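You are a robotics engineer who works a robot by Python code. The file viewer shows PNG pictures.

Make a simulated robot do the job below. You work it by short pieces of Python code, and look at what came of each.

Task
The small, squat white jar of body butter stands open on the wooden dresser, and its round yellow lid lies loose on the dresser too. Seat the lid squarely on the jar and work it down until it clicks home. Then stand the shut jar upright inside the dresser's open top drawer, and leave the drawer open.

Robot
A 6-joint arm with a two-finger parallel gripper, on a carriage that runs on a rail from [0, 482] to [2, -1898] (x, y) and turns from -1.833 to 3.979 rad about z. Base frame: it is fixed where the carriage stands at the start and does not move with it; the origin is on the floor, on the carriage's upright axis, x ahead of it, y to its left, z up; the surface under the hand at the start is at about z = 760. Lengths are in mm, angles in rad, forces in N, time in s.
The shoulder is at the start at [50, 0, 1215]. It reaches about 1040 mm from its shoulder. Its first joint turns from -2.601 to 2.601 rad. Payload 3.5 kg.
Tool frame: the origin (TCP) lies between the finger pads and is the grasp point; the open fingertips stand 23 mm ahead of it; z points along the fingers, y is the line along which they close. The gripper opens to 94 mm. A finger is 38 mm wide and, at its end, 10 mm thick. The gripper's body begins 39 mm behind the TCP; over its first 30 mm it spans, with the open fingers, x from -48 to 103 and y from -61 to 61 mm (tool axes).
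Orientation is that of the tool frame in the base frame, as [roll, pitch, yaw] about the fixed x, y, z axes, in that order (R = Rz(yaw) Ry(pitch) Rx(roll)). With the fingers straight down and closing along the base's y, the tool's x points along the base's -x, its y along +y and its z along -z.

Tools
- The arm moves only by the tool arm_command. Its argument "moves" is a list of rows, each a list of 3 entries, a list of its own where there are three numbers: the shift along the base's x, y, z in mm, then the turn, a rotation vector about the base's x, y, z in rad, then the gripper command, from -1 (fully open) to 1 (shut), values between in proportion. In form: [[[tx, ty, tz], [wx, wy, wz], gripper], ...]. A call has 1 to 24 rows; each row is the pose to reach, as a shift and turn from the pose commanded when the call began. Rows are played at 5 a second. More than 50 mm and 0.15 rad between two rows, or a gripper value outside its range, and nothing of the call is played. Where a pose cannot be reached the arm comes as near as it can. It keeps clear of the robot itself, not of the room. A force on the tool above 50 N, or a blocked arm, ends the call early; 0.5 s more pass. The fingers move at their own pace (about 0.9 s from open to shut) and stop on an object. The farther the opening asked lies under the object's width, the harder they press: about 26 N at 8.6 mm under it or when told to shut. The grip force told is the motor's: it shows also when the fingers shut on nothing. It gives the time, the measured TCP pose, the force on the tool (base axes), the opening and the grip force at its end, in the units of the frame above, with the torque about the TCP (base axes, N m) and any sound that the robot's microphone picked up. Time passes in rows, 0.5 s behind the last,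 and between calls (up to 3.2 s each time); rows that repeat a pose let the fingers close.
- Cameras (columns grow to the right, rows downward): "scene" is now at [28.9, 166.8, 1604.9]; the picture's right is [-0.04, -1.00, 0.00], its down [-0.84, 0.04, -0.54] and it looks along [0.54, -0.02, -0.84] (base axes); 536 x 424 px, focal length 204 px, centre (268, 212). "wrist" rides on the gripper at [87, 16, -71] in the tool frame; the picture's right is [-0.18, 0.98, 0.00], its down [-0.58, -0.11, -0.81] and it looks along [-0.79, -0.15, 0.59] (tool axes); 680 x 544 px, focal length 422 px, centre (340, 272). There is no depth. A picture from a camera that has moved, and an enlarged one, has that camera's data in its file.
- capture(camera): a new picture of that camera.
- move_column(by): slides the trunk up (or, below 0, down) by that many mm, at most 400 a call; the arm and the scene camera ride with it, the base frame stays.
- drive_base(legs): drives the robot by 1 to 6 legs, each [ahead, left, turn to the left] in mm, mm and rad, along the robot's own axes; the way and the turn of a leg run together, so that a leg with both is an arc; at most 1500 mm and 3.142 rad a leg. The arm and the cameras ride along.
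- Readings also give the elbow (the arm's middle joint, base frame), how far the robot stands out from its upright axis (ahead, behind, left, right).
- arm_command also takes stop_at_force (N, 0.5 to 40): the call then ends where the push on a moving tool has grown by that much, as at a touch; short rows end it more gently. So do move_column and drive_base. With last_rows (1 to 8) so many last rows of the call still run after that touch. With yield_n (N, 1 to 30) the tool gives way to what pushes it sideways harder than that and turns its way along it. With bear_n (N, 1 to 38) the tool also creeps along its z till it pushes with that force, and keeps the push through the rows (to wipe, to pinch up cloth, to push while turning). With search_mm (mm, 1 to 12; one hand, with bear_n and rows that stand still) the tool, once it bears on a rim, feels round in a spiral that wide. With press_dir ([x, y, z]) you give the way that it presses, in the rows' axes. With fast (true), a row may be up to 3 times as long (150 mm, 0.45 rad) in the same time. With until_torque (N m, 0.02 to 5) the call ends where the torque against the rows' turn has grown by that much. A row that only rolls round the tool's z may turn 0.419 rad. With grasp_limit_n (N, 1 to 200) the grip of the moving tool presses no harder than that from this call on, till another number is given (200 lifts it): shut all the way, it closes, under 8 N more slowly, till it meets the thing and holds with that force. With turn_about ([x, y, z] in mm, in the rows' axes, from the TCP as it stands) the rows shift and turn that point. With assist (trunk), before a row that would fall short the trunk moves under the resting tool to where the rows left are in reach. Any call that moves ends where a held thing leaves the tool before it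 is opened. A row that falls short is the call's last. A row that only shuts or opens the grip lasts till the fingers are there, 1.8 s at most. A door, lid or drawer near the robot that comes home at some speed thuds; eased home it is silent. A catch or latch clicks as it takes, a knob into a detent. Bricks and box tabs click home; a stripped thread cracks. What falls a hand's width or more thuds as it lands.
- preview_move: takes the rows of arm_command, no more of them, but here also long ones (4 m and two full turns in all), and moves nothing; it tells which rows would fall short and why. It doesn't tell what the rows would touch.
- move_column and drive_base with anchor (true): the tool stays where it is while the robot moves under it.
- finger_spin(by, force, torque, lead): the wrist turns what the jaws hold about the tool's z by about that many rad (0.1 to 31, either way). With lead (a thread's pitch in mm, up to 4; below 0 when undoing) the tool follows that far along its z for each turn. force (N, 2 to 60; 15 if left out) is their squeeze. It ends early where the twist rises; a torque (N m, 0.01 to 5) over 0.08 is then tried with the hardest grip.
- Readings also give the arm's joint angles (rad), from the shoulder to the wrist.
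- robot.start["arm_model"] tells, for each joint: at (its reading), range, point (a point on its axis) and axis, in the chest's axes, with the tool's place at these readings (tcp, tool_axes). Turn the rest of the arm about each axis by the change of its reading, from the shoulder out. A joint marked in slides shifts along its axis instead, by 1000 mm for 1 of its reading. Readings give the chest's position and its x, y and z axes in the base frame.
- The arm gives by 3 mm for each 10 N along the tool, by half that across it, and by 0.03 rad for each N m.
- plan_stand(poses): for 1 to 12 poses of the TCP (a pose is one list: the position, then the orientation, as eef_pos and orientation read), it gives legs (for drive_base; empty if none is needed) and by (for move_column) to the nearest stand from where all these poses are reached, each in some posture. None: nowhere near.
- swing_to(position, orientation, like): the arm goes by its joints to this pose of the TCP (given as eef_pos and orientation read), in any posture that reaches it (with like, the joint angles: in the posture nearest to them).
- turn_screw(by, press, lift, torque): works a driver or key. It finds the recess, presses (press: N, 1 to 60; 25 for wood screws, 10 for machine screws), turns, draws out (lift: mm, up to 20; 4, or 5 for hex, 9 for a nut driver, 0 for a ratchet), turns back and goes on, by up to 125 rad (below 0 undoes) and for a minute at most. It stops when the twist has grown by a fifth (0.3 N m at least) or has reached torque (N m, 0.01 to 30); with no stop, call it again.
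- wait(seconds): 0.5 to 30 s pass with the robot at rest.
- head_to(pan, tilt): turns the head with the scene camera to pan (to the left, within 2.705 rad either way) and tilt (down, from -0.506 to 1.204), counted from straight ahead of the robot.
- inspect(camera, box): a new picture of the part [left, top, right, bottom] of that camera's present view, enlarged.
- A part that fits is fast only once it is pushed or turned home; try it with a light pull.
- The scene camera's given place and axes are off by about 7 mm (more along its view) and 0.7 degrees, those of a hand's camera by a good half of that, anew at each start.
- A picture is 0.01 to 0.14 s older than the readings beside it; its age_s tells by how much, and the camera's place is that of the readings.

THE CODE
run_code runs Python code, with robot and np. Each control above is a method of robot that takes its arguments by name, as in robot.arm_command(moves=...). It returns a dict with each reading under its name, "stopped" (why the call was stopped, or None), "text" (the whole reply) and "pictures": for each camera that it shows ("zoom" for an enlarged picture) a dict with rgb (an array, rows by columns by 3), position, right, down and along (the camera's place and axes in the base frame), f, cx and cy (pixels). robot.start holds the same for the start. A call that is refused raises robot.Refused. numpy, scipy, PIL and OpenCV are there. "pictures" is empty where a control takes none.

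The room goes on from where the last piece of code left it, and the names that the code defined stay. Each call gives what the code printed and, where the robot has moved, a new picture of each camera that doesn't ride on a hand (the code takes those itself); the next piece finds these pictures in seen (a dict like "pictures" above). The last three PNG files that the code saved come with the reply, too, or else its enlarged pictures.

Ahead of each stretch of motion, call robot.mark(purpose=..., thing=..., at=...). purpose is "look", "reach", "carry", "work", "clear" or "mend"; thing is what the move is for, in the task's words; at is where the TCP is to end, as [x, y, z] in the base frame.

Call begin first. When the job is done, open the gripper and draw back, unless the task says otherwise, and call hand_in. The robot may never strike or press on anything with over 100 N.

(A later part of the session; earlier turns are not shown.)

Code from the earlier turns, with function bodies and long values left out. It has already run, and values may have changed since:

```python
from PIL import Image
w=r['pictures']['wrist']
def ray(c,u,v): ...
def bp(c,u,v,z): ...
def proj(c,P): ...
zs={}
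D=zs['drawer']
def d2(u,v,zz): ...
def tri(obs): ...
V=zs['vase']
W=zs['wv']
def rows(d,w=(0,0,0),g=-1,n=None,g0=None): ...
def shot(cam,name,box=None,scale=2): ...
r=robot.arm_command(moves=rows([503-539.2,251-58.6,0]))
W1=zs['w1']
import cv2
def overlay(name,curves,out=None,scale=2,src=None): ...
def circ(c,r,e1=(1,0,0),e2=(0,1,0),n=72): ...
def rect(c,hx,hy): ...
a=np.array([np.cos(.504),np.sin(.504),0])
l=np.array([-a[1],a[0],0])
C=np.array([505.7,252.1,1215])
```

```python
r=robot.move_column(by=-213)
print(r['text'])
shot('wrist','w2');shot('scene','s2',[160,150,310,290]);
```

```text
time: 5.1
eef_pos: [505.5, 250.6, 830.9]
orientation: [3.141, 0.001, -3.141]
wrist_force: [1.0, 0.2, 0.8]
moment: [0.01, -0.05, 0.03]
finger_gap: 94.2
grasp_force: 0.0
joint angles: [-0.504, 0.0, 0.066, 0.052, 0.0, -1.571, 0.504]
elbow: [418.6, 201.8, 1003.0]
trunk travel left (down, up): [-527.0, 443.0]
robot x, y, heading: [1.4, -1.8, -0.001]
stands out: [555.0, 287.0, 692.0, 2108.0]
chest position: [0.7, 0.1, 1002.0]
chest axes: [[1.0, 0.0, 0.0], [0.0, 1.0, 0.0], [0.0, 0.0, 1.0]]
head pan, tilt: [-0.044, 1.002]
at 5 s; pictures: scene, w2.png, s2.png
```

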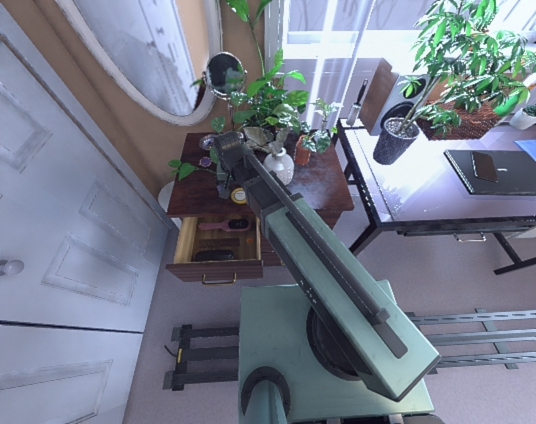

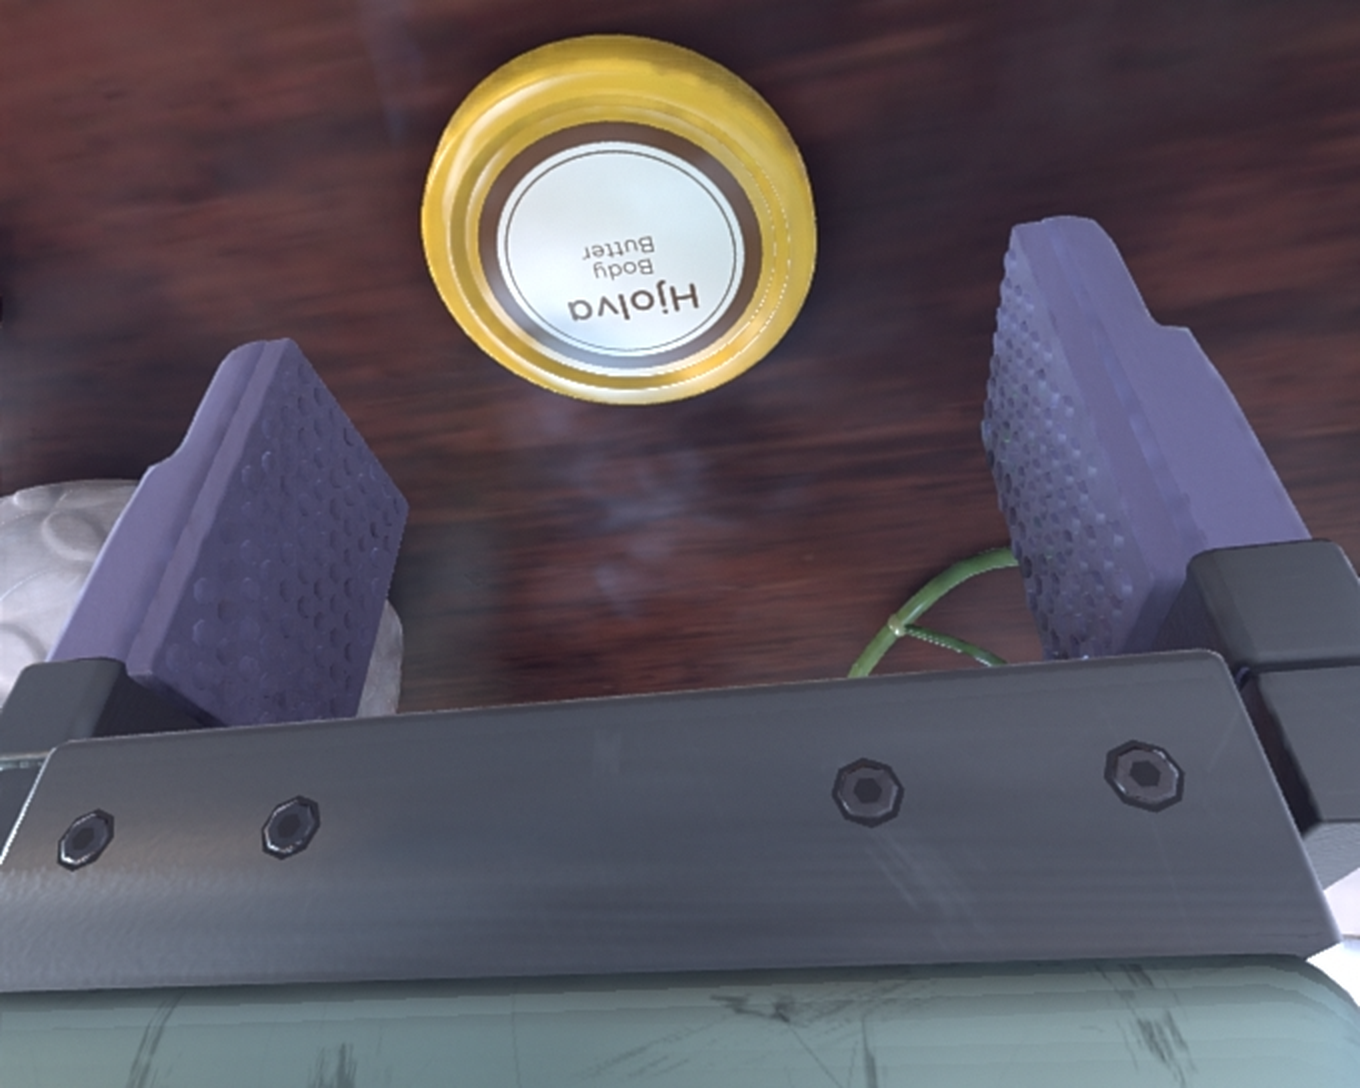

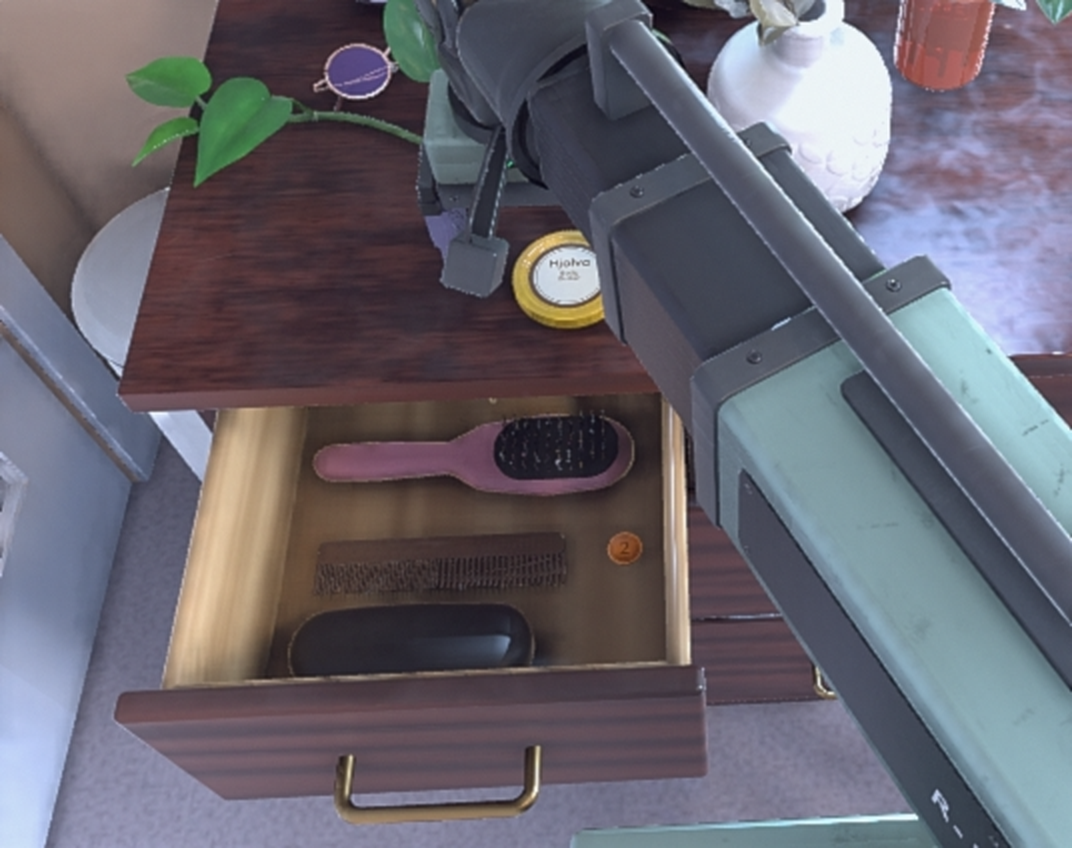

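```python
W2=zs['w2'];r2=r
print({k:v for k,v in W2.items() if k!='rgb'})
tcp=np.array(r['eef_pos'])
for px in [(290,340),(408,503),(1013,230),(982,430)]:
    print(px,bp(W2,px[0]/2,px[1]/2,tcp[2]-23)-tcp)
print('vine',tri([(W,1300/2,102/2),(W1,828/2,220/2),(W2,896/2,627/2)]))
from scipy.optimize import least_squares
def fitc(P):
    A=np.c_[2*P[:,:2],np.ones(len(P))];b=(P[:,:2]**2).sum(1);s=np.linalg.lstsq(A,b,rcond=None)[0]
    R=np.sqrt(s[2]+s[0]**2+s[1]**2);return s[:2],round(R,2),round(float(np.std(np.linalg.norm(P[:,:2]-s[:2],axis=1))),2)
def bps(c,pts,zz,sc=2): return np.array([bp(c,u/sc,v/sc,zz) for u,v in pts])
p=shot('wrist','w2z',[195,5,425,215])
lab_s=[(346,402),(697,385),(530,245),(512,549),(400,295),(650,290),(400,510),(640,497)]
for zz in (765,770,775): print(zz,'scene label',fitc(bps(zs['lid'],lab_s,zz)))
```

```text
{'position': array([418.8, 267.7, 899.6]), 'right': array([ 0.2,  1. , -0. ]), 'down': array([ 0.6, -0.1,  0.8]), 'along': array([ 0.8, -0.1, -0.6]), 'f': 422.5, 'cx': 340.0, 'cy': 272.0, 'age_s': 0.057}
(290, 340) [-20.5 -50.1 -23. ]
(408, 503) [ 15.9 -49.8 -23. ]
(1013, 230) [-19.9  45.8 -23. ]
(982, 430) [ 15.5  45.5 -23. ]
vine (array([647.8, 291.6, 769.2]), [0.7, 0.9, 0.6])
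765 scene label (array([508.2, 252.2]), np.float64(25.63), 0.22)
770 scene label (array([505.3, 251.7]), np.float64(25.47), 0.22)
775 scene label (array([502.5, 251.2]), np.float64(25.32), 0.22)
at 5 s; pictures: w2z.png
```

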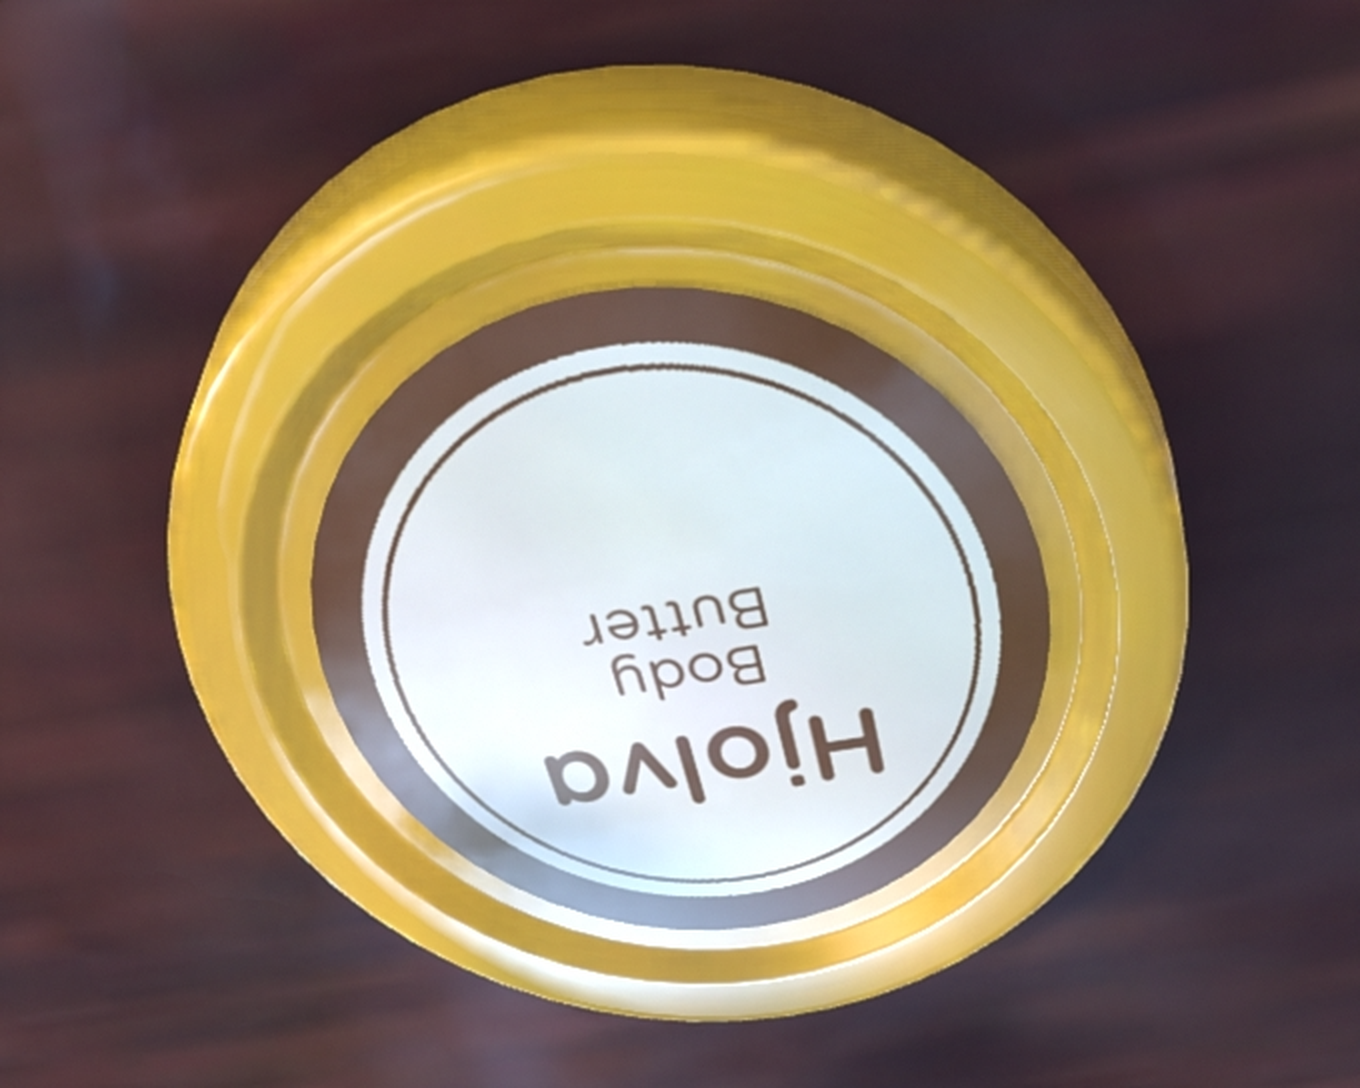

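```python
from scipy.ndimage import map_coordinates, gaussian_filter1d
def edgefit(c,C,R,zz,chan,sign,win=2.0,ang=(0,360),it=3,n=120):
    im=chan(c['rgb'].astype(float))
    for k in range(it):
        pts=[]
        for t in np.radians(np.linspace(*ang,n)):
            rr=np.linspace(R-win,R+win,81)
            P=np.c_[C[0]+rr*np.cos(t),C[1]+rr*np.sin(t),np.full(81,zz)]
            q=proj(c,P)-0.5
            if q.min()<0 or q[:,0].max()>im.shape[1]-1 or q[:,1].max()>im.shape[0]-1: continue
            s=map_coordinates(im,[q[:,1],q[:,0]],order=1)
            g=gaussian_filter1d(s,2,order=1); g=np.abs(g) if sign==0 else g*sign
            pts.append(P[np.argmax(g)])
        pts=np.array(pts);C,R,e=fitc(pts)
        res=np.abs(np.linalg.norm(pts[:,:2]-C,axis=1)-R);pts=pts[res<max(2*e,0.1)];C,R,e=fitc(pts)
    return C,R,e,len(pts)
blue=lambda a:a[...,2]
Z=zs['w2z']
print('scene',edgefit(zs['lid'],[505.3,251.7],22.2,770,blue,-1,1.2))
for zz in (764,768,772,776):
    C,R,e=fitc(bps(Z,[(362,600),(1000,630),(670,341),(705,896)],zz))
    print(zz,edgefit(Z,C,R,zz,blue,-1,1.0))
bot=[(650,65),(500,88),(400,131),(300,207),(247,279),(800,84),(900,123),(1000,189),(1100,291),(1140,358)]
for zz in (754,757,760,763): print('bottom',zz,fitc(bps(Z,bot,zz)))
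top=[(168,540),(200,690),(300,852),(500,985),(700,1022),(900,988),(1100,845),(1189,600)]
for zz in (764,768,772): print('top',zz,fitc(bps(Z,top,zz)))
S2=zs['s2']
print('corner',tri([(D,22/2,126/2),(S2,118/2,393/2)]),'coin',tri([(D,818/2,336/2),(S2,624.5/2,548/2)]))
print('lid H',tri([(zs['lid'],522/2,396/2),(S2,569/2,275.5/2)]))
print('drawer front', tri([(D,42/2,613/2),(S2,121/2,693/2)]),'handle',tri([(D,382/2,700/2),(S2,346/2,757/2)]), 'front bottom',tri([(D,180/2,758/2),(S2,226/2,799/2)]))
print(S2['position'],D['position'])
```

```text
scene (array([505.3, 251.7]), np.float64(22.35), 0.07, 112)
764 (array([511.1, 239.2]), np.float64(22.81), 0.04, 117)
768 (array([508.4, 240.1]), np.float64(22.14), 0.05, 119)
772 (array([505.6, 240.9]), np.float64(21.47), 0.04, 117)
776 (array([502.9, 241.7]), np.float64(20.8), 0.04, 119)
bottom 754 (array([512.7, 238.7]), np.float64(36.7), 0.08)
bottom 757 (array([510.8, 239.3]), np.float64(35.95), 0.08)
bottom 760 (array([508.8, 239.9]), np.float64(35.19), 0.08)
bottom 763 (array([506.9, 240.5]), np.float64(34.43), 0.08)
top 764 (array([511.7, 239.2]), np.float64(36.02), 0.17)
top 768 (array([509., 240.]), np.float64(34.96), 0.17)
top 772 (array([506.3, 240.9]), np.float64(33.9), 0.16)
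corner (array([430.8, 516.9, 769.1]), [0.4, 0.4]) coin (array([404.5, 230.3, 581. ]), [0.1, 0.1])
lid H (array([501.5, 250.7, 776.2]), [0.2, 0.2])
drawer front (array([261.6, 494.9, 727.4]), [0.5, 0.5]) handle (array([245.1, 391.6, 645.3]), [0.3, 0.3]) front bottom (array([243.2, 488.8, 569.3]), [0.3, 0.3])
[  28.9  166.8 1392.5] [  28.9  166.8 1604.9]
at 5 s; pictures: none, as the robot has not moved
```

```python
robot.mark(purpose="reach",thing="yellow lid",at=[511,242,785])
r=robot.arm_command(moves=rows([6,-8.8,0]))
print(r['eef_pos'])
r=robot.move_column(by=784.8-r['eef_pos'][2],stop_at_force=4)
print(r['text'])
shot('wrist','w3');
```

```text
[510.6, 241.6, 829.9]
time: 9.3
eef_pos: [509.3, 243.1, 784.1]
orientation: [3.141, 0.001, -3.141]
wrist_force: [-0.8, 0.5, 0.2]
moment: [-0.02, 0.04, 0.02]
finger_gap: 94.2
grasp_force: 0.1
joint angles: [-0.483, 0.0, 0.066, 0.052, 0.0, -1.571, 0.483]
elbow: [422.2, 197.4, 955.9]
trunk travel left (down, up): [-482.0, 488.0]
robot x, y, heading: [1.4, -1.8, -0.001]
stands out: [560.0, 287.0, 692.0, 2108.0]
chest position: [-0.6, -0.2, 957.5]
chest axes: [[1.0, 0.0, 0.0], [0.0, 1.0, 0.0], [0.0, 0.0, 1.0]]
head pan, tilt: [-0.044, 1.002]
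at 9 s; pictures: scene, w3.png
```

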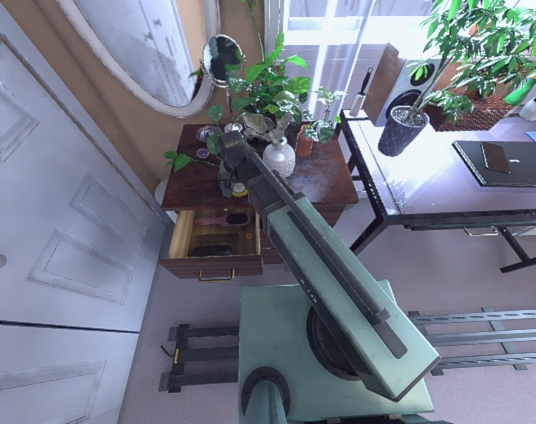

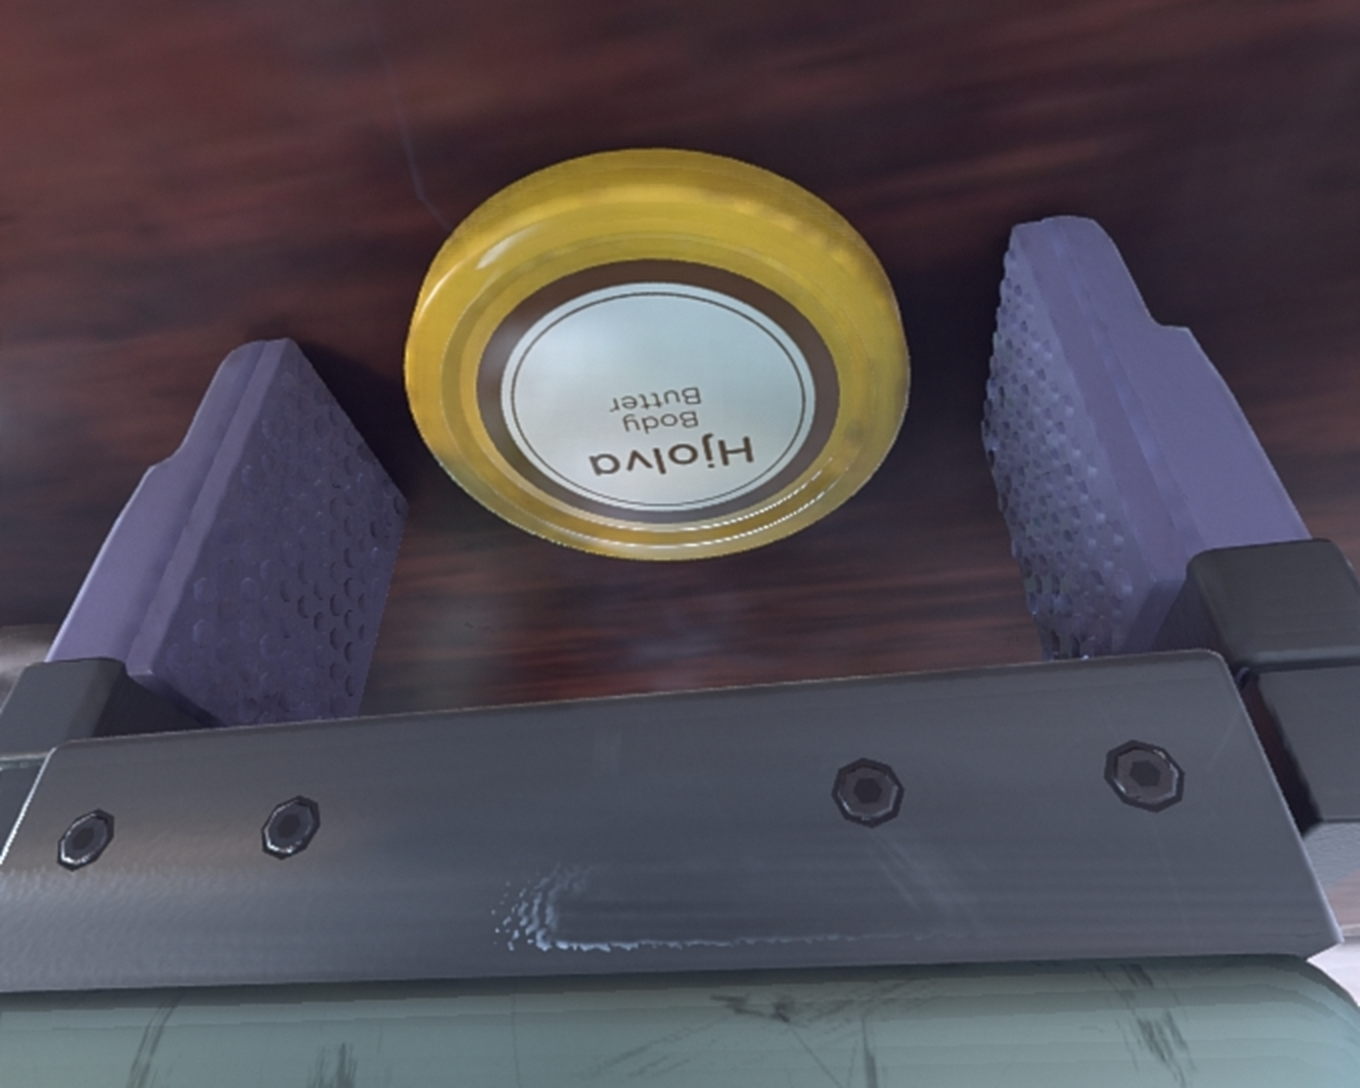

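```python
W3=zs['w3'];r3=r;print(W3['position'])
for zz in (765,767,769,771):
    C,R,e=fitc(bps(W3,[(501,400),(817,398),(660,282),(660,511)],zz))
    print(zz,edgefit(W3,C,R,zz,blue,-1,1.0))
yel=lambda a:a[...,1]-a[...,2]
for zz in (757,759,761):
    C,R,e=fitc(bps(W3,[(650,148),(500,187),(800,186),(440,245),(870,260)],zz))
    print('bottom',zz,edgefit(W3,C,R,zz,yel,-1,1.5,(100,240)))
print([bp(W3,px[0]/2,px[1]/2,W3['position'][2]-94) for px in [(290,340),(408,503),(1013,230),(982,430)]])
```

```text
[424.1 257.9 854.4]
765 (array([511.2, 238.1]), np.float64(22.96), 0.06, 115)
767 (array([509.3, 238.5]), np.float64(22.45), 0.06, 115)
769 (array([507.3, 239. ]), np.float64(21.93), 0.06, 115)
771 (array([505.4, 239.4]), np.float64(21.42), 0.06, 115)
bottom 757 (array([511.6, 238. ]), np.float64(36.48), 0.04, 117)
bottom 759 (array([509.8, 238.4]), np.float64(35.73), 0.04, 115)
bottom 761 (array([508. , 238.8]), np.float64(34.99), 0.04, 116)
[array([491.8, 188.8, 760.4]), array([529.1, 189.1, 760.4]), array([492.5, 287.1, 760.4]), array([528.7, 286.8, 760.4])]
at 9 s; pictures: none, as the robot has not moved
```

```python
r=robot.arm_command(moves=[[[0,0,0],[0,0,0],1]])
print(r['text'])
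shot('wrist','w4')
if 64<r['finger_gap']<74:
    robot.mark(purpose="carry",thing="yellow lid",at=[486,92,828])
    r=robot.move_column(by=85)
    print(r['text'])
    shot('wrist','w5')
```

```text
time: 10.6
eef_pos: [509.3, 243.1, 784.2]
orientation: [3.141, 0.001, -3.141]
wrist_force: [0.4, 0.9, -0.5]
mean force: [0.15, -0.26, -0.08]
moment: [0.01, -0.02, 0.03]
finger_gap: 71.0
grasp_force: 26.1
joint angles: [-0.483, 0.0, 0.068, 0.052, 0.0, -1.571, 0.483]
elbow: [422.2, 197.4, 955.9]
joints allow a turn about the tool's z of: [2.443, -3.491]
trunk travel left (down, up): [-482.0, 488.0]
robot x, y, heading: [1.4, -1.8, -0.001]
stands out: [560.0, 287.0, 692.0, 2108.0]
chest position: [-0.6, -0.2, 957.5]
chest axes: [[1.0, 0.0, 0.0], [0.0, 1.0, 0.0], [0.0, 0.0, 1.0]]
head pan, tilt: [-0.044, 1.002]
time: 12.2
eef_pos: [511.3, 242.2, 868.1]
orientation: [3.141, 0.001, -3.141]
wrist_force: [0.4, 0.2, 0.3]
moment: [0.03, 0.03, -0.03]
finger_gap: 71.0
grasp_force: 26.2
joint angles: [-0.483, 0.0, 0.068, 0.052, 0.0, -1.571, 0.483]
elbow: [420.5, 193.6, 1040.9]
trunk travel left (down, up): [-567.0, 403.0]
robot x, y, heading: [1.4, -1.8, -0.001]
stands out: [560.0, 287.0, 692.0, 2108.0]
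chest position: [0.1, 1.4, 1041.2]
chest axes: [[1.0, 0.0, 0.0001], [0.0, 1.0, 0.0], [-0.0001, 0.0, 1.0]]
head pan, tilt: [-0.044, 1.002]
at 12 s; pictures: scene, w4.png, w5.png
```

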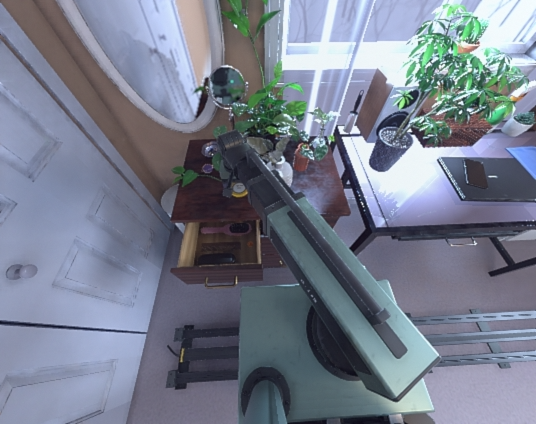

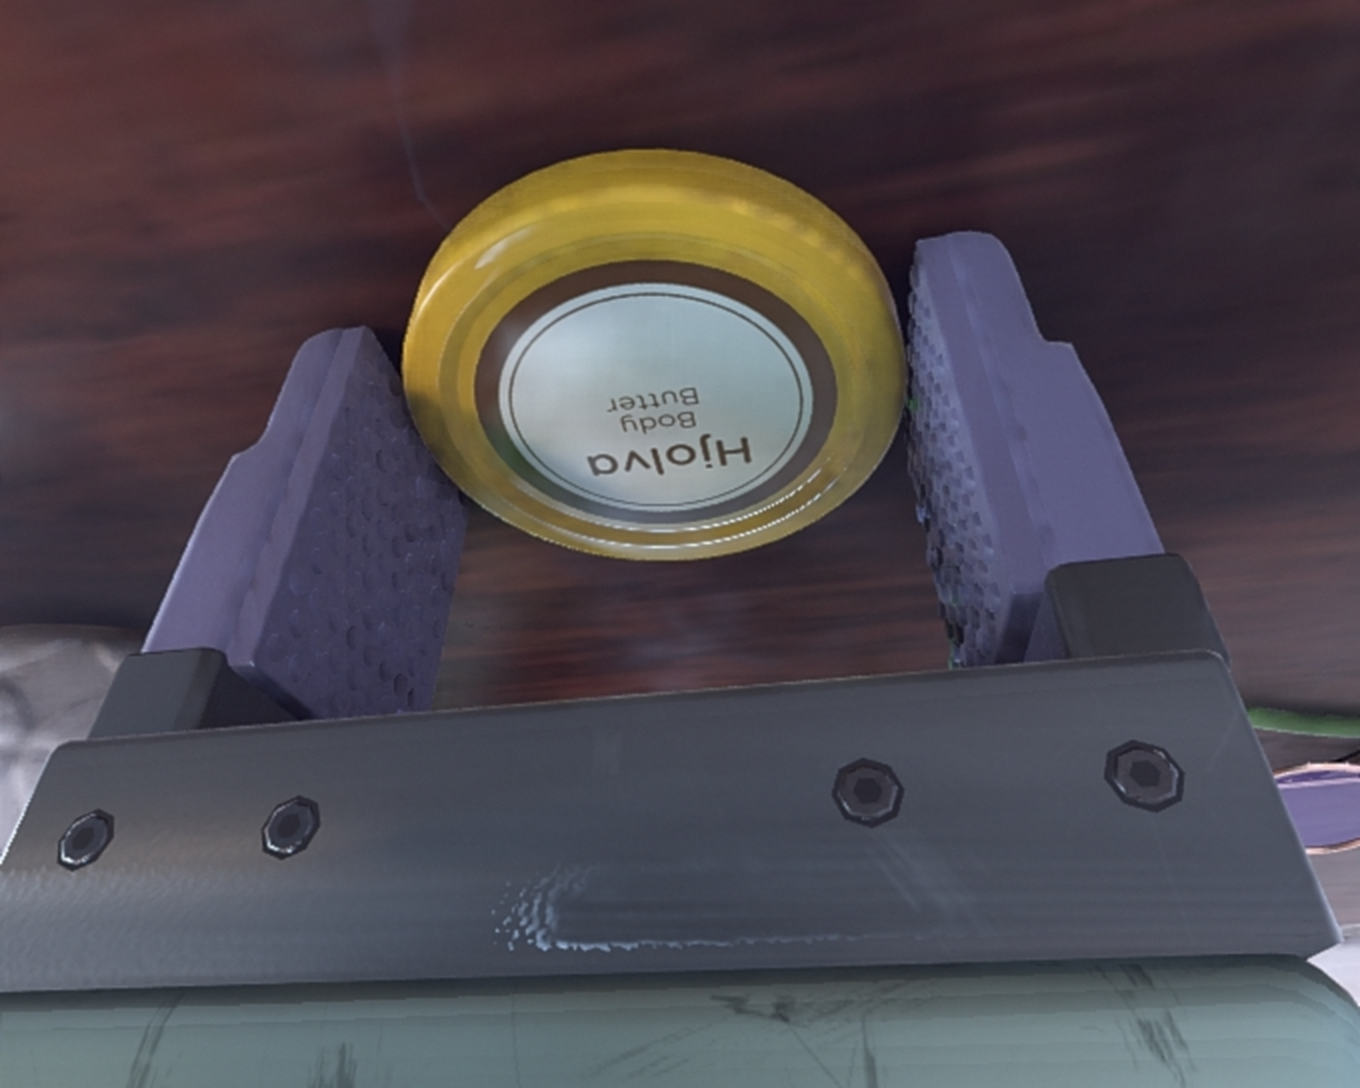

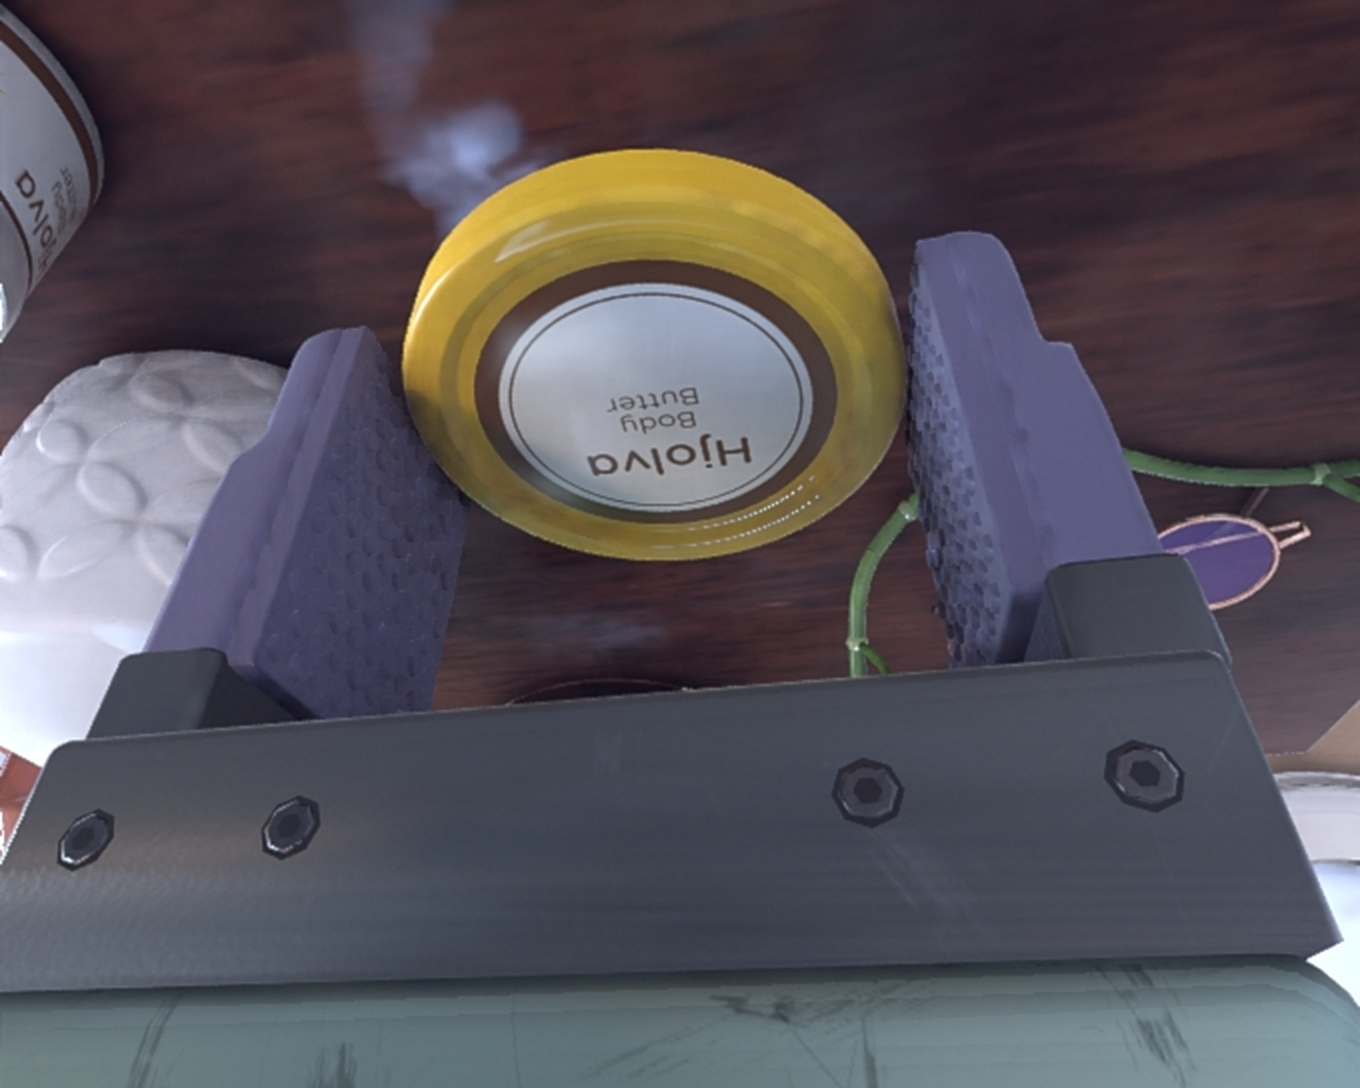

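```python
J=zs['jar']
rim=[(318,350),(773,350),(545,151),(545,546),(385,208),(705,208),(390,487),(700,492)]
botm=[(535,702),(440,683),(630,683),(360,620),(710,615),(330,560)]
for zz in (800,805,810): print('rim',zz,fitc(bps(J,rim,zz)))
print('bot',fitc(bps(J,botm,760)))
d=np.array([484.0-510.5,91.5-242])
n=8;mv=[]
for i in range(1,n+1):
    t=i/n;s=3*t*t-2*t**3
    mv.append([[d[0]*(1-(1-s)**4),d[1]*s,0],[0,0,0],1])
r=robot.arm_command(moves=mv)
print(r['text'])
shot('wrist','w6');
```

```text
rim 800 (array([484.7, 100.1]), np.float64(32.12), 0.26)
rim 805 (array([481.9, 100.5]), np.float64(31.92), 0.26)
rim 810 (array([479. , 100.9]), np.float64(31.72), 0.26)
bot (array([478.4, 101.1]), np.float64(30.29), 0.08)
time: 14.4
eef_pos: [484.4, 92.0, 870.1]
orientation: [3.141, 0.001, -3.141]
wrist_force: [-0.4, 0.3, 0.3]
moment: [-0.02, -0.03, 0.04]
finger_gap: 71.0
grasp_force: 25.2
joint angles: [-0.209, 0.0, 0.028, 0.014, 0.0, -1.571, 0.209]
elbow: [383.7, 69.7, 1041.2]
joints allow a turn about the tool's z of: [2.793, -3.142]
trunk travel left (down, up): [-567.0, 403.0]
robot x, y, heading: [1.4, -1.8, -0.001]
stands out: [531.0, 287.0, 692.0, 2108.0]
chest position: [0.2, 1.4, 1041.2]
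chest axes: [[1.0, 0.0, 0.0], [0.0, 1.0, 0.0], [0.0, 0.0, 1.0]]
head pan, tilt: [-0.044, 1.002]
at 14 s; pictures: scene, w6.png
```

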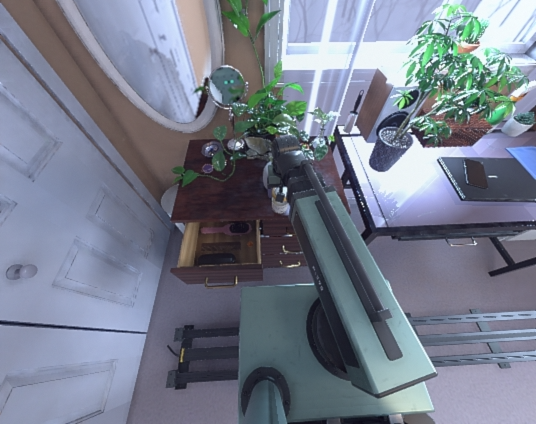

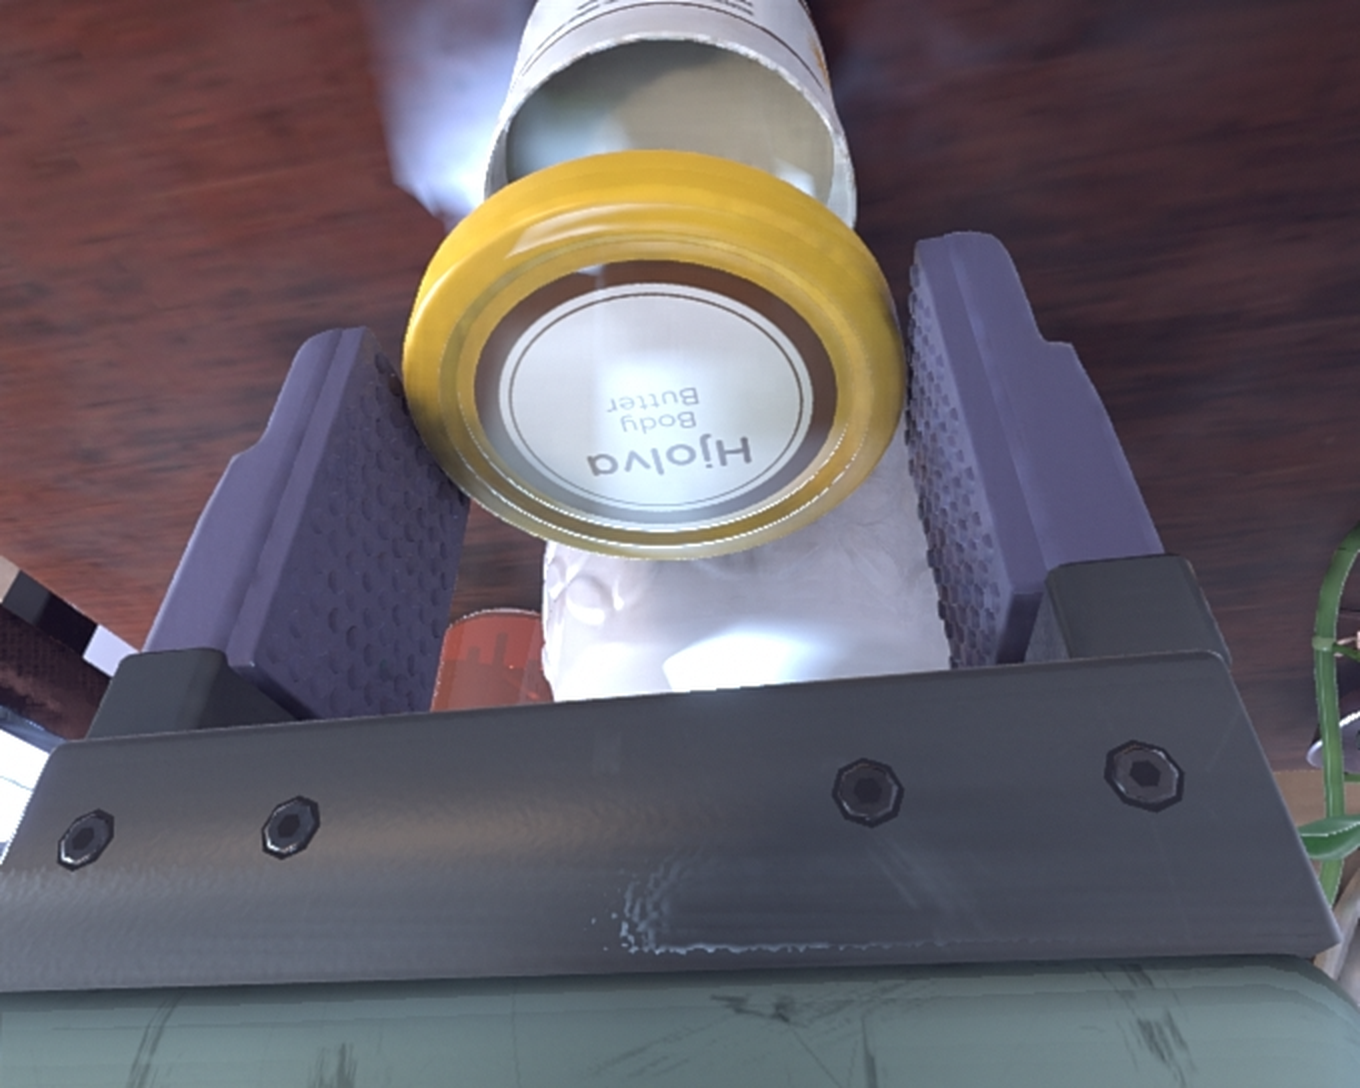

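```python
p=shot('wrist','w6z',[225,0,445,150])
print(p['position'])
shot('scene','s6',[255,170,305,222]);
```

```text
[397.  108.2 940.8]
at 14 s; pictures: w6z.png, s6.png
```

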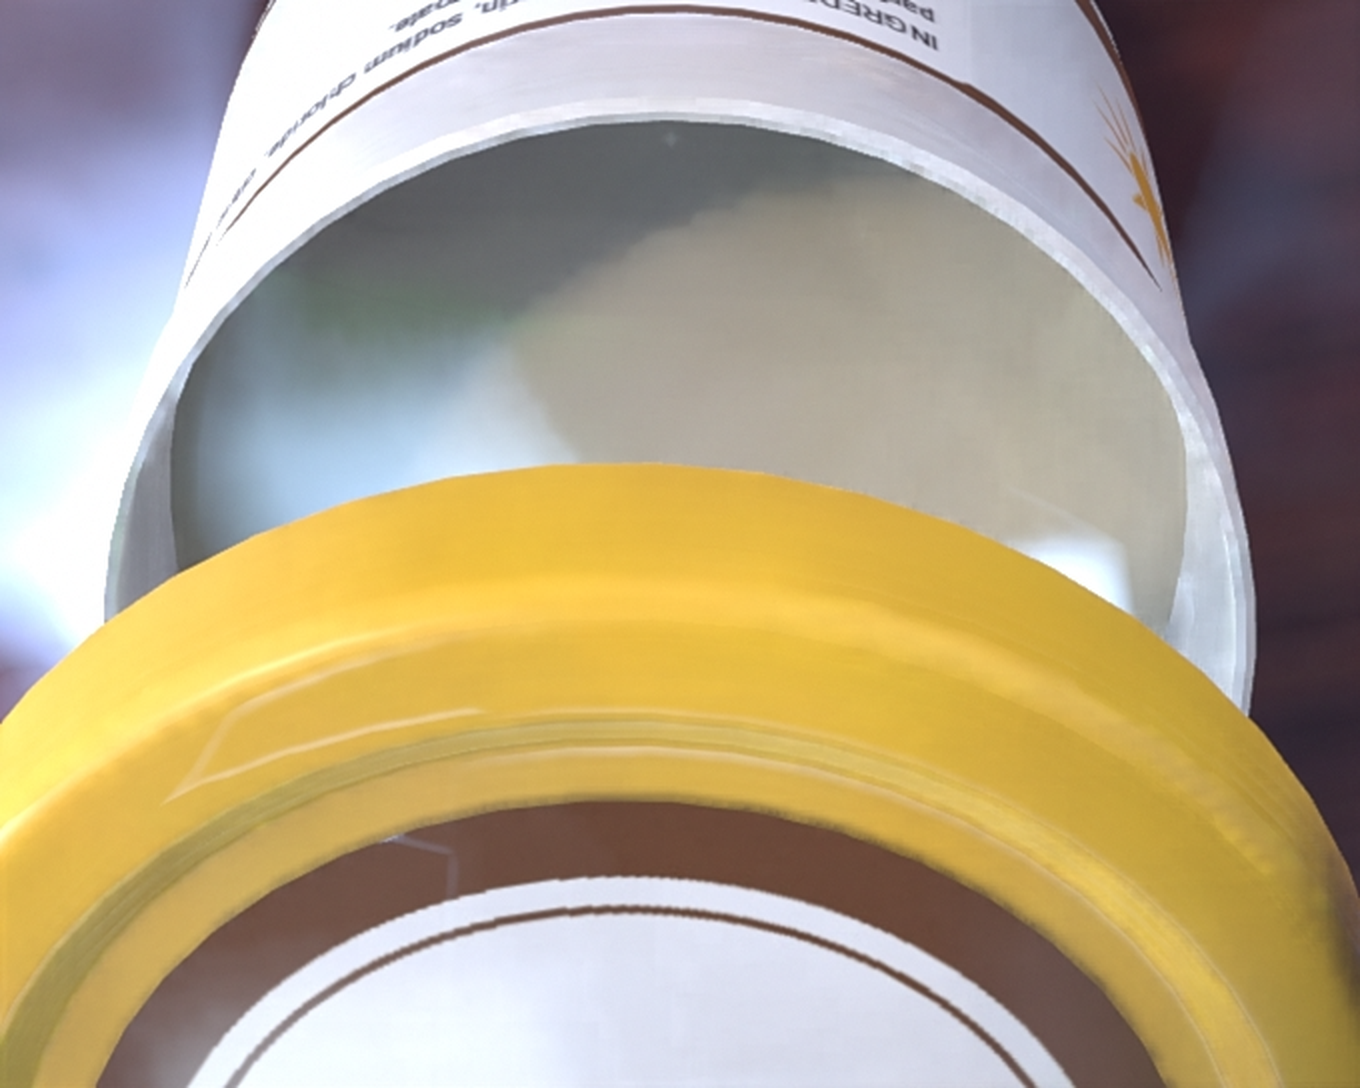

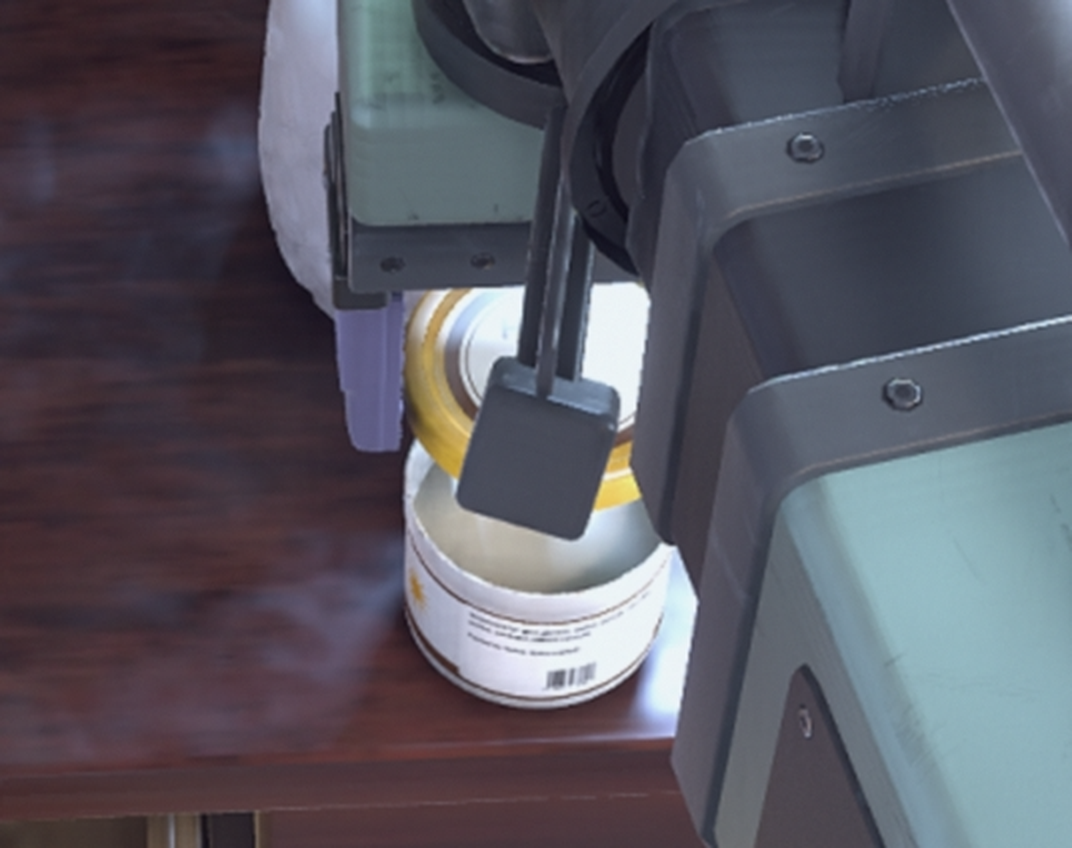

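```python
Z6=zs['w6z'];W6=zs['w6'];cp=Z6['position']
inner=[(670,120),(500,147),(400,184),(300,246),(220,325),(800,136),(900,167),(1000,221),(1100,306),(1160,378),(120,580),(1237,620)]
outer=[(105,600),(113,530),(1255,620),(1248,540),(1252,690),(670,104)]
for zz in (800,805,808,811,815):
    C,R,e=fitc(bps(Z6,inner,zz));Co,Ro,eo=fitc(bps(Z6,outer,zz))
    print(zz,'inner',C-cp[:2],R,e,'outer',Co-cp[:2],Ro,eo)
for h in (93,94,95,96):
    C,R,e,n=edgefit(W6,cp[:2]+[84.5,-19.5],35.3,cp[2]-h,yel,-1,1.5,(100,240))
    print('lid bottom',h,C-cp[:2],R,e)
for h in (86,87,88):
    C,R,e,n=edgefit(zs['w5'],zs['w5']['position'][:2]+[84.5,-19.5],22.3,zs['w5']['position'][2]-h,blue,-1,1.2)
    print('label',h,C-zs['w5']['position'][:2],R,e)
gray=lambda a:a.mean(-1)
print('scene rim outer',edgefit(J,[479,100.9],31.7,810,gray,-1,1.0,(-30,100)))
print('scene lid outer',edgefit(zs['lid'],[506.4,251.9],35.3,768,yel,-1,1.2,(-90,100)))
print('barcode',tri([(J,592/2,657/2),(zs['s6'],571/2,677/2)]),'ING',tri([(J,424/2,569/2),(zs['s6'],470/2,615/2)]))
overlay('jar',[(circ([479,100.9,810],31.7),(255,0,0)),(circ([479,100.9,760],31),(0,255,0))])
```

```text
800 inner [ 90.8 -19.1] 33.4 0.09 outer [ 90.9 -18.9] 34.32 0.02
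805 inner [ 87.6 -18.5] 32.21 0.09 outer [ 87.7 -18.2] 33.11 0.02
808 inner [ 85.6 -18.1] 31.5 0.08 outer [ 85.8 -17.8] 32.37 0.02
811 inner [ 83.7 -17.7] 30.79 0.08 outer [ 83.8 -17.4] 31.64 0.02
815 inner [ 81.1 -17.1] 29.84 0.08 outer [ 81.2 -16.9] 30.67 0.02
lid bottom 93 [ 83.8 -19.2] 34.88 0.09
lid bottom 94 [ 84.7 -19.4] 35.25 0.09
lid bottom 95 [ 85.6 -19.6] 35.63 0.09
lid bottom 96 [ 86.5 -19.8] 36.0 0.1
label 86 [ 84.  -19.1] 22.11 0.07
label 87 [ 85.  -19.3] 22.37 0.07
label 88 [ 85.9 -19.6] 22.59 0.06
scene rim outer (array([478.6, 100.8]), np.float64(32.08), 0.1, 115)
scene lid outer (array([506.7, 251.9]), np.float64(35.37), 0.08, 112)
barcode (array([444.5,  95.3, 781. ]), [0.3, 0.3]) ING (array([447.4, 119.4, 804.2]), [0.3, 0.3])
at 14 s; pictures: jar_o.png
```

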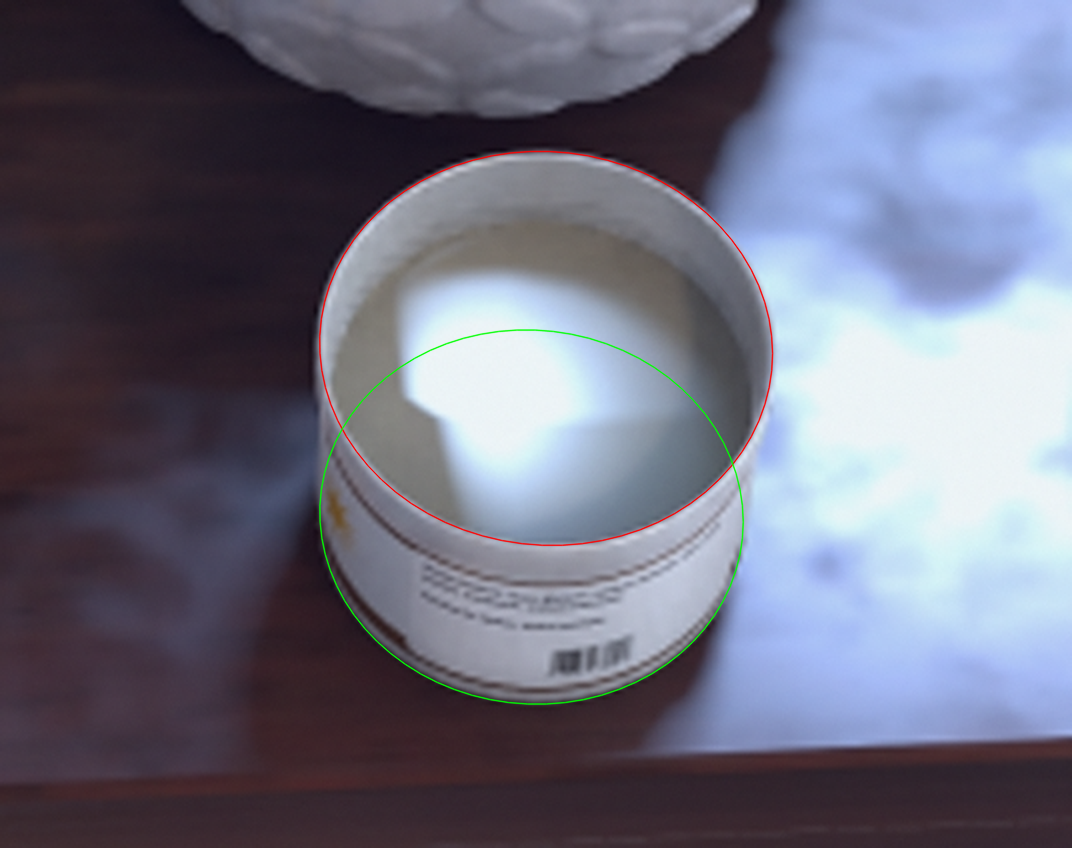

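```python
robot.mark(purpose="carry",thing="yellow lid",at=[484,93.5,830])
r=robot.arm_command(moves=[[[-0.3,1.7,0],[0,0,0],1]])
r=robot.move_column(by=-25)
print(r['text'])
p=shot('wrist','w7z',[205,0,455,200]);print(p['position'])
```

```text
time: 16.0
eef_pos: [483.2, 92.8, 846.2]
orientation: [3.141, 0.001, -3.141]
wrist_force: [-0.7, 0.7, -0.3]
moment: [-0.02, 0.01, 0.0]
finger_gap: 71.0
grasp_force: 25.6
joint angles: [-0.213, 0.0, 0.028, 0.014, 0.0, -1.571, 0.213]
elbow: [386.1, 71.3, 1016.5]
trunk travel left (down, up): [-542.0, 428.0]
robot x, y, heading: [1.4, -1.8, -0.001]
stands out: [531.0, 287.0, 692.0, 2108.0]
chest position: [1.3, -0.1, 1017.0]
chest axes: [[1.0, 0.0, 0.0], [0.0, 1.0, 0.0], [0.0, 0.0, 1.0]]
head pan, tilt: [-0.044, 1.002]
[396.8 109.2 915.7]
at 16 s; pictures: scene, w7z.png
```

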